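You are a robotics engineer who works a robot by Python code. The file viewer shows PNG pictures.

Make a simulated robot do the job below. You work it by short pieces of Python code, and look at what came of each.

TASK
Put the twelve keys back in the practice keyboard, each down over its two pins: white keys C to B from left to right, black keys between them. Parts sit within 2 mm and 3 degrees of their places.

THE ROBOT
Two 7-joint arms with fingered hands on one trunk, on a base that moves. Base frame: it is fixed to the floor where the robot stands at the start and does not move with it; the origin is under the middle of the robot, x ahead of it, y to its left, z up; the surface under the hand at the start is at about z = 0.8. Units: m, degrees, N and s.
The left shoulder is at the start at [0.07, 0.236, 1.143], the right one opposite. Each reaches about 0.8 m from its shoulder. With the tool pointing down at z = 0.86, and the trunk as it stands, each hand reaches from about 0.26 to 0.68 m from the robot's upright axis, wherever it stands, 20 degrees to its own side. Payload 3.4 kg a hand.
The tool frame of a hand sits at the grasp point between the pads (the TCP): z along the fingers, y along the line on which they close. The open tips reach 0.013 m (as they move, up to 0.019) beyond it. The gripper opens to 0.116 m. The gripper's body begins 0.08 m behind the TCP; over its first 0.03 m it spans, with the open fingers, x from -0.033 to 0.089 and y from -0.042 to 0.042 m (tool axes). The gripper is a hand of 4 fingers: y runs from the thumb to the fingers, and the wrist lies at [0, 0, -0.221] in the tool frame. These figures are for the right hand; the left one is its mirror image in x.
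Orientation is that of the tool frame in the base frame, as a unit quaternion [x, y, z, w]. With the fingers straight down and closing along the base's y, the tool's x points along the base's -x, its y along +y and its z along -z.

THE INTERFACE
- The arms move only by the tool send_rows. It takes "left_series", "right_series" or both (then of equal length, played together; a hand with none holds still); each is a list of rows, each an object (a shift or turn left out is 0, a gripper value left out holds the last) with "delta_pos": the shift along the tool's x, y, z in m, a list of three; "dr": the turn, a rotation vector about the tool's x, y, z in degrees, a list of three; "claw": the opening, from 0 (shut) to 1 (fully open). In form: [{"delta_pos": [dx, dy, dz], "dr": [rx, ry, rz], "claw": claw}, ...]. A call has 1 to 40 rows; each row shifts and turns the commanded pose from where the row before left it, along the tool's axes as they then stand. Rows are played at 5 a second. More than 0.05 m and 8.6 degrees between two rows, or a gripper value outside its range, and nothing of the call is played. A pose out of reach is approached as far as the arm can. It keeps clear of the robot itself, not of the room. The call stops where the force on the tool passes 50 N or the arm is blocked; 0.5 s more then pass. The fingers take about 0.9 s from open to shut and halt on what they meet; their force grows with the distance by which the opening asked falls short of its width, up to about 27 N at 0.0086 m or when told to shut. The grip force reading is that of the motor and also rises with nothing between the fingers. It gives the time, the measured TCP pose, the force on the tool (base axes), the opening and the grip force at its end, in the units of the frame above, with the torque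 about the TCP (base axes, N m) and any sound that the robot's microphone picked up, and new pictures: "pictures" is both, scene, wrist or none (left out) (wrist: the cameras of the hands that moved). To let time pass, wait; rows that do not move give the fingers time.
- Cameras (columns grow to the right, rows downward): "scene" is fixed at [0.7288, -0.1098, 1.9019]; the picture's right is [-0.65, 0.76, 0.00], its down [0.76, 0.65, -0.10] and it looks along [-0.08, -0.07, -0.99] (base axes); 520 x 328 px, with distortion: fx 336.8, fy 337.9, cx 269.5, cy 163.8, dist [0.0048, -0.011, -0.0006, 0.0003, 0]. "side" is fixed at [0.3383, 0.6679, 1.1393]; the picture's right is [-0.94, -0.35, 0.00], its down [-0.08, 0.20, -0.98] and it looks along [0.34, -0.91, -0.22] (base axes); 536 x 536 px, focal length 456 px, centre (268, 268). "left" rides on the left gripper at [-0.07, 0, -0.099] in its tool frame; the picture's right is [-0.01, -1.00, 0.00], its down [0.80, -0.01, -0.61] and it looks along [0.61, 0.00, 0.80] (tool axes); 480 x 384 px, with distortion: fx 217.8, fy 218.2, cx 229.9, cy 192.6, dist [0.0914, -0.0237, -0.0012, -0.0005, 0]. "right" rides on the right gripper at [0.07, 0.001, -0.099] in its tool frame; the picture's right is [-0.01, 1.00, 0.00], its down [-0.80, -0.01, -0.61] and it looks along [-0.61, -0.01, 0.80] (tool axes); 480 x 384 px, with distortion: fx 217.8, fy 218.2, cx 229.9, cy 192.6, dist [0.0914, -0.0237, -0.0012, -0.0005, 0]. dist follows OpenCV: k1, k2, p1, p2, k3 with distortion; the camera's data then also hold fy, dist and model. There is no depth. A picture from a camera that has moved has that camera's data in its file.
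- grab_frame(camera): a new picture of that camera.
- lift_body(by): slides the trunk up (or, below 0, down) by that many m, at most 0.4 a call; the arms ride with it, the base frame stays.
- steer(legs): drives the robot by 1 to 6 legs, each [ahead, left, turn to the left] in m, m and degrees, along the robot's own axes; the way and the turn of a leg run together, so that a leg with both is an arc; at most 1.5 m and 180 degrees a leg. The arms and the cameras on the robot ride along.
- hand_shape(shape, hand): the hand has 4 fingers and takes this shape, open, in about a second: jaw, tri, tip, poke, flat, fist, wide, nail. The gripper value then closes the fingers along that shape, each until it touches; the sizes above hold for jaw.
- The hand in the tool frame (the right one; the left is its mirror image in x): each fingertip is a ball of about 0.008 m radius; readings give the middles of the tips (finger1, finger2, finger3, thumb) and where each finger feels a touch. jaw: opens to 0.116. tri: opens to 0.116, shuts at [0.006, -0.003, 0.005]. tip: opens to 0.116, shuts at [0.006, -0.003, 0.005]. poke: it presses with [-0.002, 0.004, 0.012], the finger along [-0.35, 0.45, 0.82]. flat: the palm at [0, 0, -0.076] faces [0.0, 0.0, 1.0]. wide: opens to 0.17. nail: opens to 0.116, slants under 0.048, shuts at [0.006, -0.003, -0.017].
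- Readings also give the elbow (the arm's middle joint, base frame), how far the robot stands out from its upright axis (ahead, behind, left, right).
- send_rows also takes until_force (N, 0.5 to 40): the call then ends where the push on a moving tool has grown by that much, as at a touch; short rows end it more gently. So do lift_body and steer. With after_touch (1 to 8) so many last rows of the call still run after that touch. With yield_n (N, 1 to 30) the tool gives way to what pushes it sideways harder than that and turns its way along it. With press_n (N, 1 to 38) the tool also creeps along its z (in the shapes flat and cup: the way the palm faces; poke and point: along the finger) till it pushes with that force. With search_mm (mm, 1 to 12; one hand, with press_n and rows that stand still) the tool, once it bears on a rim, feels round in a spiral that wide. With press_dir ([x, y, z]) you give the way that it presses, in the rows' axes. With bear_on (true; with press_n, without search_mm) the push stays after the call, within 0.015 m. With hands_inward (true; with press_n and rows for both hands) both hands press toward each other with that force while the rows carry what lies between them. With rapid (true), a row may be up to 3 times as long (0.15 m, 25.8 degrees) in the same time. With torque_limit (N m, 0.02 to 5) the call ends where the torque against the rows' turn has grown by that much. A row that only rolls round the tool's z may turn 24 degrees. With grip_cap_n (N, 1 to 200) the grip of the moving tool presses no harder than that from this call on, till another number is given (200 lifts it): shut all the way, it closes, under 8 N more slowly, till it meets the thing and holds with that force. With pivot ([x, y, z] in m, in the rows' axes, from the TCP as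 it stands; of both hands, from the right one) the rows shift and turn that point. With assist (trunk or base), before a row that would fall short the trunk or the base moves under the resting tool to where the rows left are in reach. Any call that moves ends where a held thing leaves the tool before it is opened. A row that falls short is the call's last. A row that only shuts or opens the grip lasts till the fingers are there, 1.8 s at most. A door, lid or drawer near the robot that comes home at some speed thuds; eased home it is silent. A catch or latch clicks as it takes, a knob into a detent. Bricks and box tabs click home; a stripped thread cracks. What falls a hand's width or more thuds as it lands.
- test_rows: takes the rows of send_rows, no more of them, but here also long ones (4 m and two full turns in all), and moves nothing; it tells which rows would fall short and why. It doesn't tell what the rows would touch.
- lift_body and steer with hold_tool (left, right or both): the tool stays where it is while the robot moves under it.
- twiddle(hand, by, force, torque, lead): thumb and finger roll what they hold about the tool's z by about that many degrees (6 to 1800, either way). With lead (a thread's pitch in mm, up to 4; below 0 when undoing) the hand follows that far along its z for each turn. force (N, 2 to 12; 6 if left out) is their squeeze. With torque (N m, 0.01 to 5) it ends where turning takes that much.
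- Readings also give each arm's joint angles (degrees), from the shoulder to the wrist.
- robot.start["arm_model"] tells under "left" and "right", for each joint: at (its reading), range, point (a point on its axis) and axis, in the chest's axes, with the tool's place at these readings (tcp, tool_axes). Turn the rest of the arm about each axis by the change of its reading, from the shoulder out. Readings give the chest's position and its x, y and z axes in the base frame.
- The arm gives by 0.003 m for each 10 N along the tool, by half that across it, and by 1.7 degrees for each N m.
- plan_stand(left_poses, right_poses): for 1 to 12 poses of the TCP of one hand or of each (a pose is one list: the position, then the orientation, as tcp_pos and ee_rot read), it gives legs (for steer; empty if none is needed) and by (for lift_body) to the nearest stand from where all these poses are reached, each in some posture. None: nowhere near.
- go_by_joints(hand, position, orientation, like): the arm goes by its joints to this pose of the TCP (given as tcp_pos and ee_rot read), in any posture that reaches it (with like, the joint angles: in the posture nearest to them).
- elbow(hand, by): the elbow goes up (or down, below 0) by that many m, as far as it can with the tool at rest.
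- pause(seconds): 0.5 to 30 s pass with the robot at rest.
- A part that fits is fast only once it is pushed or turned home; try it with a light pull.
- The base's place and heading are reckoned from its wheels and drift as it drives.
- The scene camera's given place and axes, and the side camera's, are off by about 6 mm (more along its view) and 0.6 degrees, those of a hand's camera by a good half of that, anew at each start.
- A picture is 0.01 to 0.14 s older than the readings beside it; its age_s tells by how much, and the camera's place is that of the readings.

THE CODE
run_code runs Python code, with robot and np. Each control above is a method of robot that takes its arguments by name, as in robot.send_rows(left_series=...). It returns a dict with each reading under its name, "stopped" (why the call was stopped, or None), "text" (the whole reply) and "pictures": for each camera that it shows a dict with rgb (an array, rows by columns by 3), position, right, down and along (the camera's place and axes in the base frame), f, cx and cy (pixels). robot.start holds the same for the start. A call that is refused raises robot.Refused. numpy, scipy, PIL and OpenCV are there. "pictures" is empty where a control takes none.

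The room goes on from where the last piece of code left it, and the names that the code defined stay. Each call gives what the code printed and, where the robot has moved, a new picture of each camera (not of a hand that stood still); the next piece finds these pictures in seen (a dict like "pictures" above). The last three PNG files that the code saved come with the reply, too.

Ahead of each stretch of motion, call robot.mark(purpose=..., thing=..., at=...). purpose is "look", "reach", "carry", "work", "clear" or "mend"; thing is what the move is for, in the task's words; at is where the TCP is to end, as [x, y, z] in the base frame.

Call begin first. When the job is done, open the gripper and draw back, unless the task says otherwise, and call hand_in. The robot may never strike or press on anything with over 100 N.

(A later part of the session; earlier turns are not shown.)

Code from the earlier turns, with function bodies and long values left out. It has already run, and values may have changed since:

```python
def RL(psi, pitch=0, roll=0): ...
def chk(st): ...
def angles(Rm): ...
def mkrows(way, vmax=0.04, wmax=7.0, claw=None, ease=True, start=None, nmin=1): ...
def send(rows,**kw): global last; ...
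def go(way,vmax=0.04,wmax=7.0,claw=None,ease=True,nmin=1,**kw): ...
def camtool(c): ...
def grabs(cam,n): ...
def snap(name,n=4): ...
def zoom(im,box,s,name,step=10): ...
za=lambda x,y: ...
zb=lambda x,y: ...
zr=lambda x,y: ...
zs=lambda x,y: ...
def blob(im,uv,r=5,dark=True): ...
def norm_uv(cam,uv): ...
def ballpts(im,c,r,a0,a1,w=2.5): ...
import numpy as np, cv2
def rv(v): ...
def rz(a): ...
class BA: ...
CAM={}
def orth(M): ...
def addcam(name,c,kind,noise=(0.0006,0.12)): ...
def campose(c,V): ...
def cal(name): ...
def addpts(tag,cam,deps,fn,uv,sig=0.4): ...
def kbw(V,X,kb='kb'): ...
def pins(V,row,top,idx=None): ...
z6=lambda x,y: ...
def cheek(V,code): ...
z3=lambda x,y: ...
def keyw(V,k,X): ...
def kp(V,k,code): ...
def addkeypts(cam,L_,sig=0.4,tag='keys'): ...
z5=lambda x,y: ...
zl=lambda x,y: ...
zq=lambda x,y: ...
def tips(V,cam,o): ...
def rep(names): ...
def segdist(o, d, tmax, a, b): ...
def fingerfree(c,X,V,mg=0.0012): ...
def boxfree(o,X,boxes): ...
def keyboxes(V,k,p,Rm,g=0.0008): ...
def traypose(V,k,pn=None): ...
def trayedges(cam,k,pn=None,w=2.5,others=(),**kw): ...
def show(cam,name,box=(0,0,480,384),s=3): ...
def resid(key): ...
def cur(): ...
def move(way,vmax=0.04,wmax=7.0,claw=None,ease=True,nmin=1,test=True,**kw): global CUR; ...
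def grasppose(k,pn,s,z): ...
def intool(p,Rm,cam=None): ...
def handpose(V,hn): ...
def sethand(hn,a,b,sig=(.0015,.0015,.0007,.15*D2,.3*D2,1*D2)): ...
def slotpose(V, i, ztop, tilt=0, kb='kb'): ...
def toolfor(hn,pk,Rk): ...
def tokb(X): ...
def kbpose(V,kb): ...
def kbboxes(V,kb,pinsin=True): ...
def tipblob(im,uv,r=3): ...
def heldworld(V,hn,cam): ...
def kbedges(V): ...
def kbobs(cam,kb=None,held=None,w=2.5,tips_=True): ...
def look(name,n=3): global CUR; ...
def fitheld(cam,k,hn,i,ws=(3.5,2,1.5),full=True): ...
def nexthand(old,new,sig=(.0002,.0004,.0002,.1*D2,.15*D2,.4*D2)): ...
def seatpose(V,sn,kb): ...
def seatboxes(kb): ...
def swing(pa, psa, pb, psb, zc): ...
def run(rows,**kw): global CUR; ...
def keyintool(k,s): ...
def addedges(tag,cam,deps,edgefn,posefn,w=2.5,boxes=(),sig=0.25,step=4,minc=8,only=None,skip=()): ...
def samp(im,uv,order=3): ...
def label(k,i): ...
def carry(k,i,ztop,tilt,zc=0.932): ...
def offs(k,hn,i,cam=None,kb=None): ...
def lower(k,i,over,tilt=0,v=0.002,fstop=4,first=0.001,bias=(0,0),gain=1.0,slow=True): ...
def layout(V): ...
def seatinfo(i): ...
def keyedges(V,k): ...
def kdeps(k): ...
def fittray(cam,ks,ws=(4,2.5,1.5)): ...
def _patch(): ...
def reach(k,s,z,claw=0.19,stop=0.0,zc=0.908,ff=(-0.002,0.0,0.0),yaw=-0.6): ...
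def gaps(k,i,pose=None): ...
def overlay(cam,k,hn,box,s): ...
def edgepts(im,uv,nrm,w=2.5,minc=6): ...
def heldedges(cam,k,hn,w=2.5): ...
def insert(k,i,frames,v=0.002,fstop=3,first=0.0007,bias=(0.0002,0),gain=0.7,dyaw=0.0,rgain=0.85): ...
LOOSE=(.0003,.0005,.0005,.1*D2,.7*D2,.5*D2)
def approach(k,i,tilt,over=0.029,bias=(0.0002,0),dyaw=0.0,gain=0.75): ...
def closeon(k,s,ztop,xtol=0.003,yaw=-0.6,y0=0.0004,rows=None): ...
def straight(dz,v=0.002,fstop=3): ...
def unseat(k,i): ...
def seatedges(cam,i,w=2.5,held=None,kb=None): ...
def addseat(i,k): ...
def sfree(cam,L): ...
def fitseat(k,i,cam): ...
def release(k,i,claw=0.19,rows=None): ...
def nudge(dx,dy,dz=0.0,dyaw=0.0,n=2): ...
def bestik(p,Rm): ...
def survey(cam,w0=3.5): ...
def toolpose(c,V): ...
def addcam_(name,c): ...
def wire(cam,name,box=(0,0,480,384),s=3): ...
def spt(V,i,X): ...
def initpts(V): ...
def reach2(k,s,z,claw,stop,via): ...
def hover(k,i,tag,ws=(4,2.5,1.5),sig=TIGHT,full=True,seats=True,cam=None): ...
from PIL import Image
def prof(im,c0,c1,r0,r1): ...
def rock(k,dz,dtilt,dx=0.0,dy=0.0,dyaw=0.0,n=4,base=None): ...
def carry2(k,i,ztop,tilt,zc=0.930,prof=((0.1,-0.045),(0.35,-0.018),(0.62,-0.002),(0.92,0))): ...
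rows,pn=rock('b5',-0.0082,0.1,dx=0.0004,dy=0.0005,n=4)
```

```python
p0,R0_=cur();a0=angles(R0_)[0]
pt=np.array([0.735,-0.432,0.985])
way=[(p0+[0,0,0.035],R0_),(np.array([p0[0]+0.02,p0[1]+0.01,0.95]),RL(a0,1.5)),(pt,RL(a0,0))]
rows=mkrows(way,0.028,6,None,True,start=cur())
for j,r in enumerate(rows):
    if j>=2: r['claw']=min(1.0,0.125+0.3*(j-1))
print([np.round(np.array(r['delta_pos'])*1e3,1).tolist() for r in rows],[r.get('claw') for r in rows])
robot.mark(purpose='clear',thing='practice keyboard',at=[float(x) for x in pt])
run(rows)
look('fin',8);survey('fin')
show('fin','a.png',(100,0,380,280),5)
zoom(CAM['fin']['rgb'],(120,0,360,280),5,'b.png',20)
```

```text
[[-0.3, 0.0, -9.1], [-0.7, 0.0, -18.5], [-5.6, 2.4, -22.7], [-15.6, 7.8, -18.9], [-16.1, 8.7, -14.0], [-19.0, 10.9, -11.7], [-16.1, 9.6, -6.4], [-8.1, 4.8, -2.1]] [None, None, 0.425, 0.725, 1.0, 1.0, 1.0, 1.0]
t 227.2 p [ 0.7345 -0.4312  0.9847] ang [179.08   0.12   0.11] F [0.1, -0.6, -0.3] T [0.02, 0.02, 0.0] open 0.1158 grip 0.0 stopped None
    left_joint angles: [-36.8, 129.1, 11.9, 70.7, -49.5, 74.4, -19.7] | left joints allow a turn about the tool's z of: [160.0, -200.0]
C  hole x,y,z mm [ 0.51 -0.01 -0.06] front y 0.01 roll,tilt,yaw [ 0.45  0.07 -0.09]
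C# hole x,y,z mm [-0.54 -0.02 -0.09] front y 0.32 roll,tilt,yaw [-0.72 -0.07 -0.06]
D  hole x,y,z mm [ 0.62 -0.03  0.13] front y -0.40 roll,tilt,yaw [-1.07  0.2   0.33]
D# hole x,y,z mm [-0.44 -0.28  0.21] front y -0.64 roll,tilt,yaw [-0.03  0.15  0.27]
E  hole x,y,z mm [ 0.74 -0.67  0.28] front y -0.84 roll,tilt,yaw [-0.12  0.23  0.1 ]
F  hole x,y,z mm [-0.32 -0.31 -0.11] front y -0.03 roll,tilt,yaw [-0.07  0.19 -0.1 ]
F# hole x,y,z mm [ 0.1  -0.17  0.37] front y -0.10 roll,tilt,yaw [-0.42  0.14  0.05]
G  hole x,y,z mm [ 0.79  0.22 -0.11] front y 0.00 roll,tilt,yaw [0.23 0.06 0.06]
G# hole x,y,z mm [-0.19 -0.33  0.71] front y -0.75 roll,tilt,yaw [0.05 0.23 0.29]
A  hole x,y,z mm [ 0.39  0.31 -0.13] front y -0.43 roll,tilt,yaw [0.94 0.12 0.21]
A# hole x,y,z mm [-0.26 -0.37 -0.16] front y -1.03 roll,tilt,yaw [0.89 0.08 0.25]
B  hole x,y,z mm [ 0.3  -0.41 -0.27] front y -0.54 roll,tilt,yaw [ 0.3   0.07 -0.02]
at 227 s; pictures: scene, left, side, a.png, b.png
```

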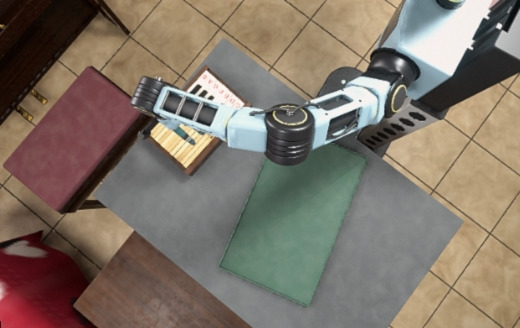

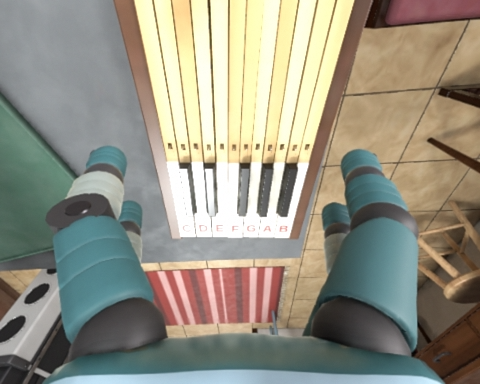

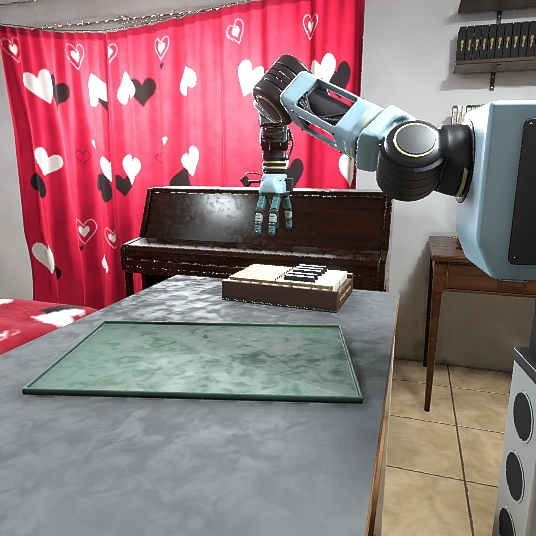

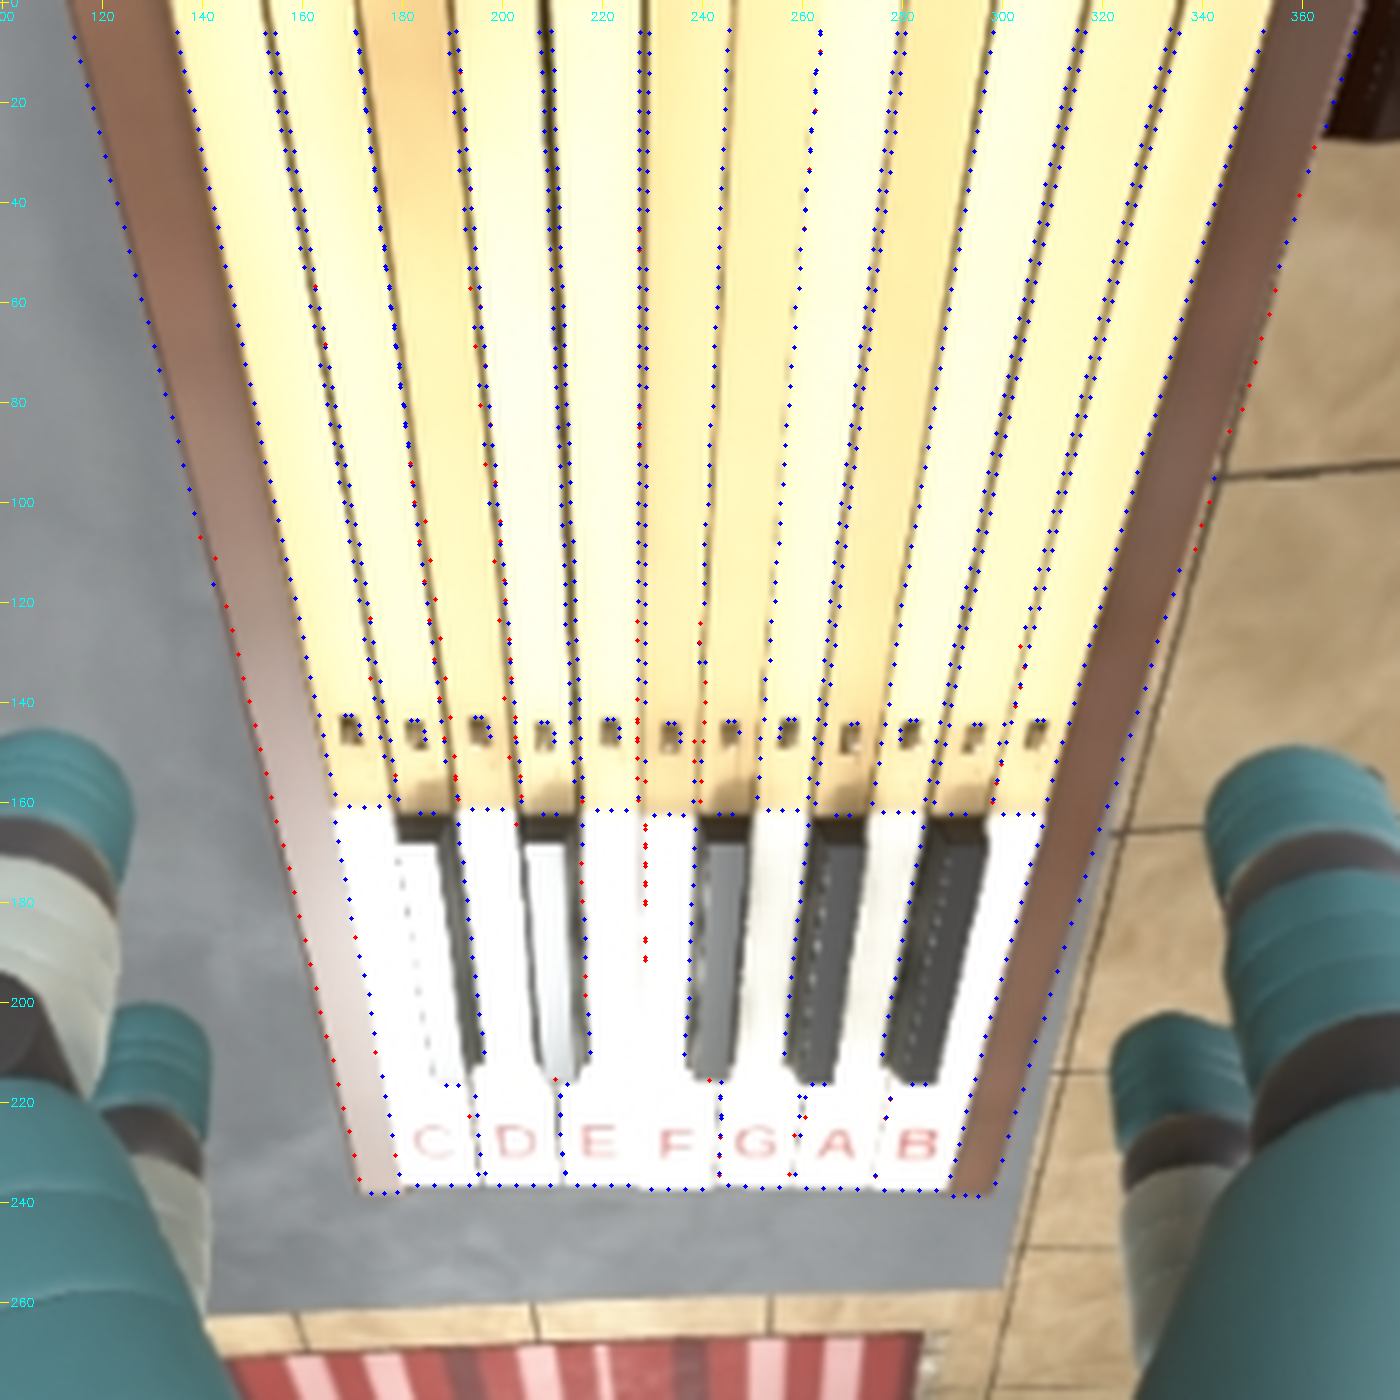

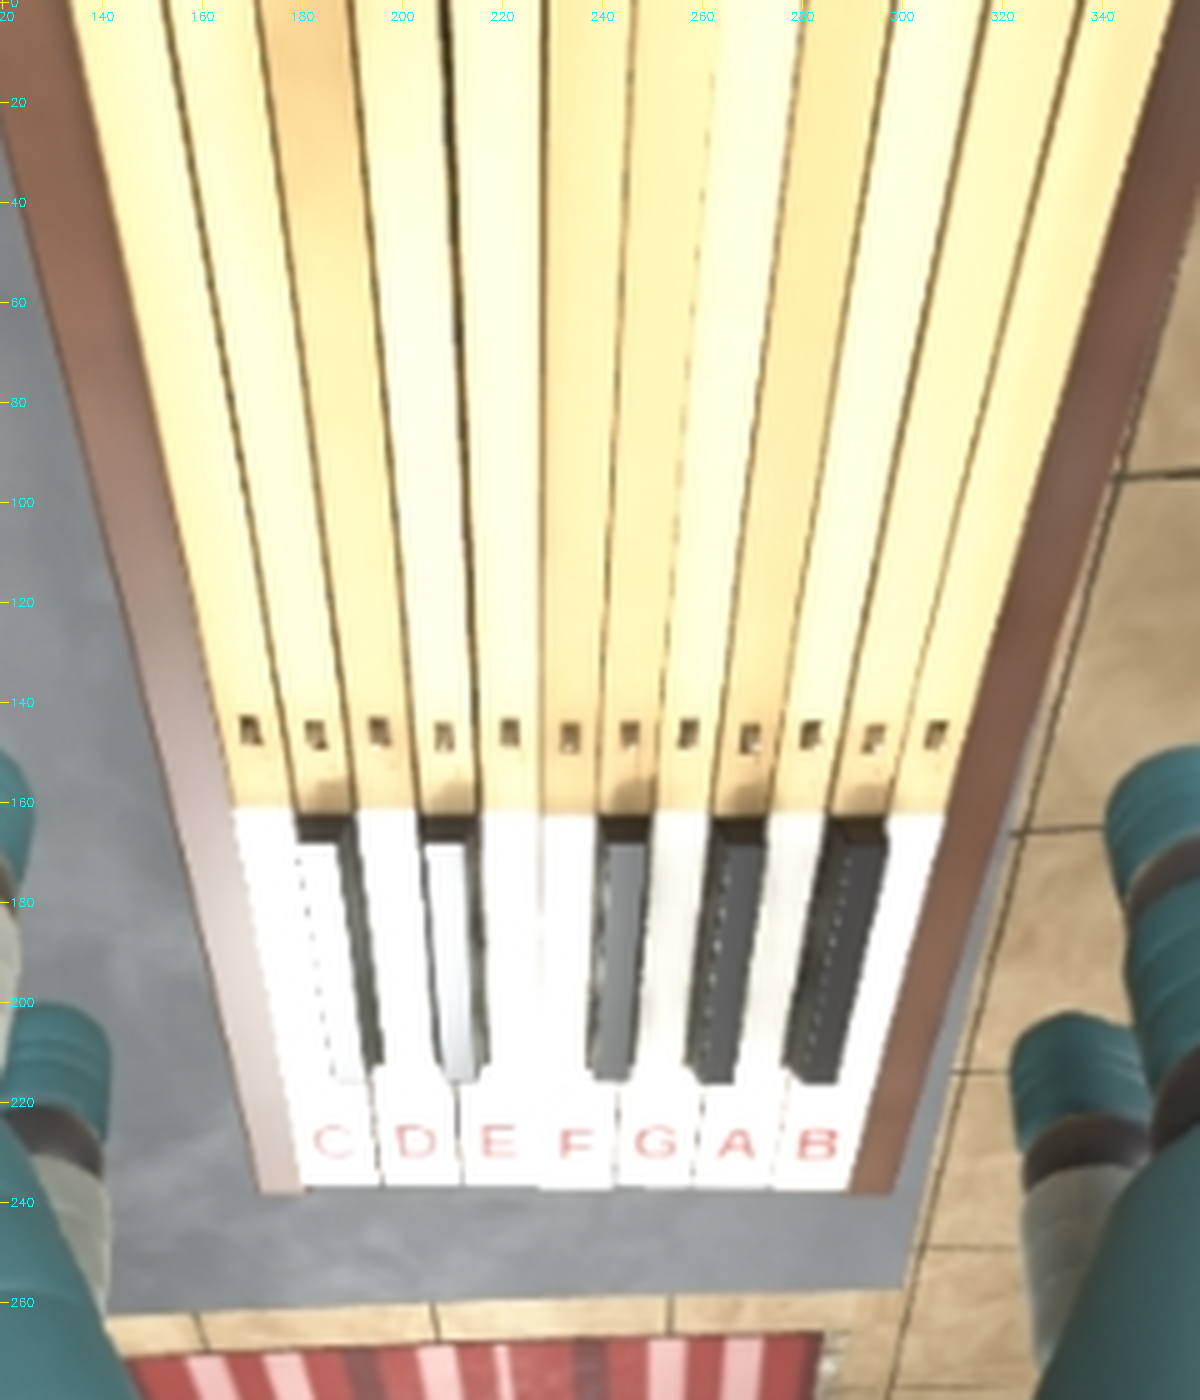

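```python
s0=robot.start['pictures']['scene']['rgb'];c,_=grabs('scene',4);s1=c['rgb']
Image.fromarray(np.vstack([cv2.resize(x,None,fx=2.2,fy=2.2,interpolation=cv2.INTER_CUBIC) for x in (s0,s1)])).save('a.png')
d0=robot.start['pictures']['side']['rgb'];c,_=grabs('side',8);d1=c['rgb']
Image.fromarray(np.vstack([zoom(d0,(210,250,370,320),9,None,10),zoom(d1,(210,250,370,320),9,None,10)])).save('b.png')
Image.fromarray(np.hstack([d0,d1])).save('c.png')
```

```text
at 227 s; pictures: a.png, b.png, c.png
```

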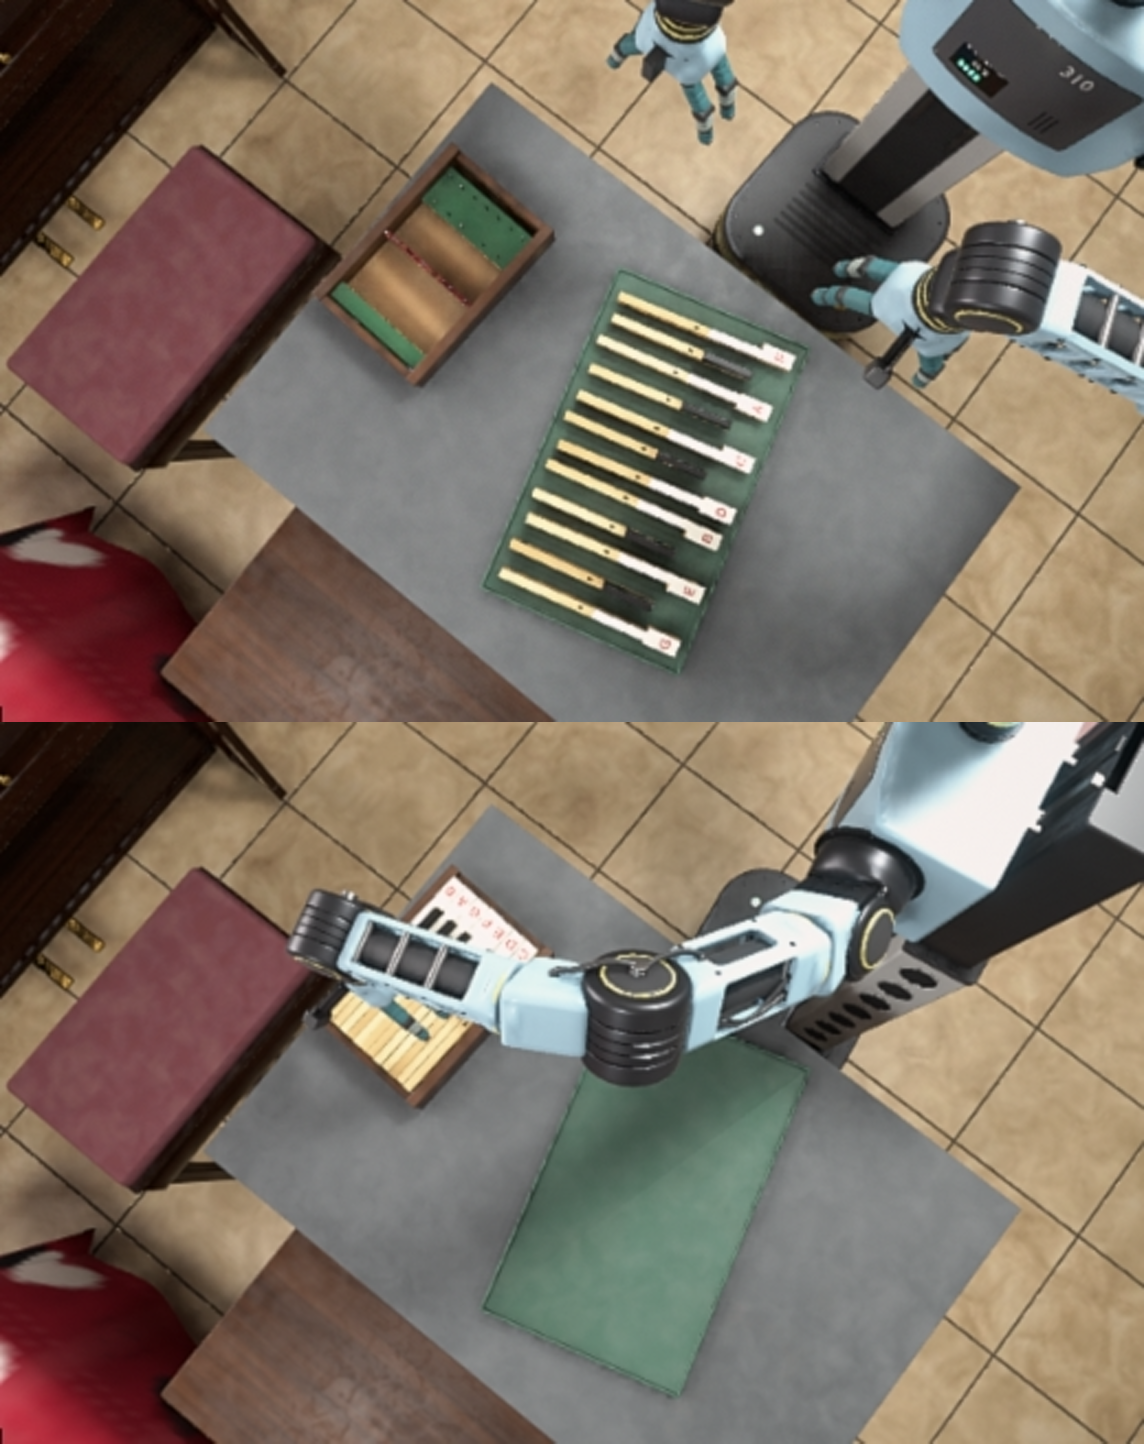

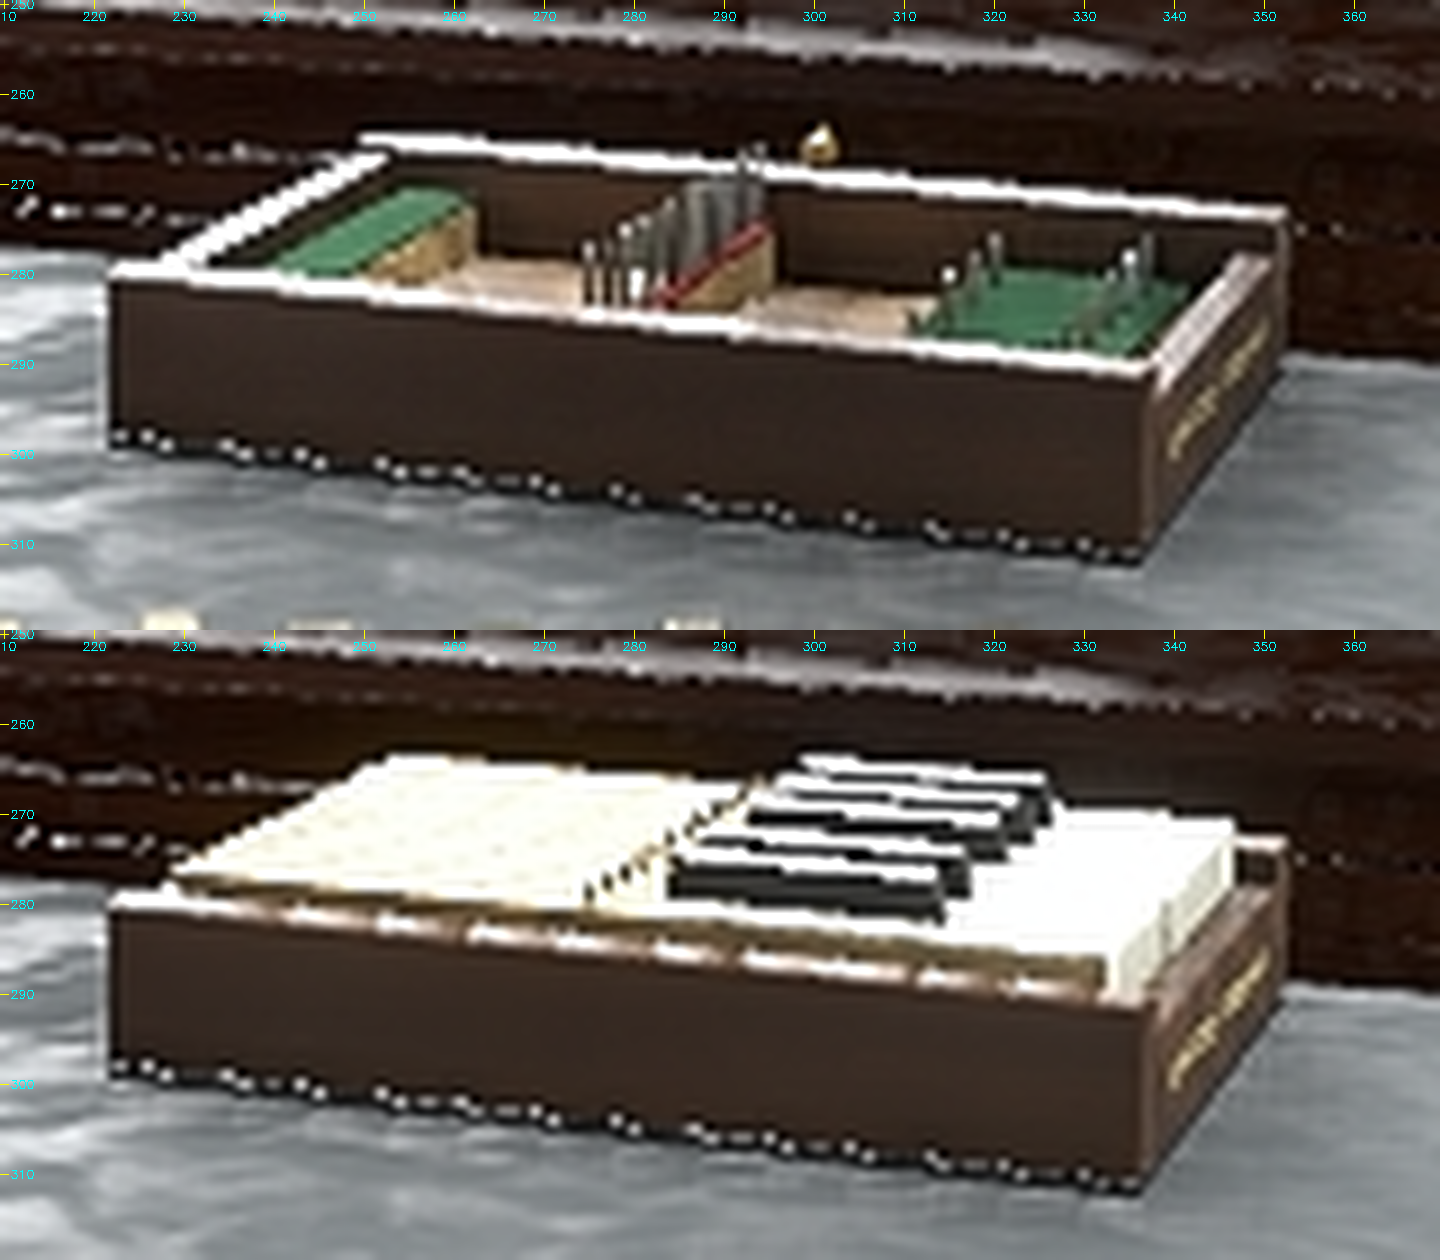

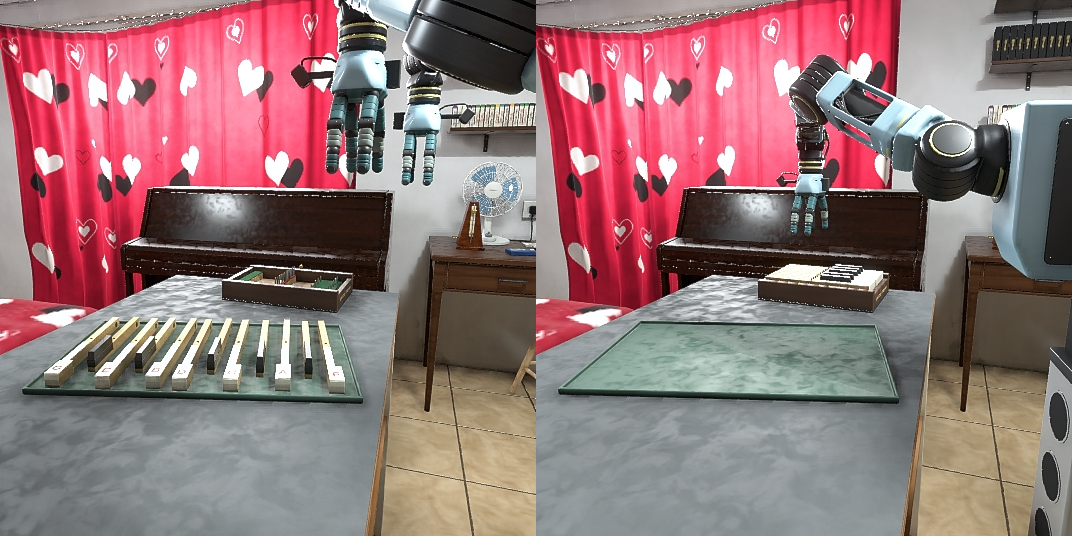

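Request:
hand_in()

```text
Handed in.
```

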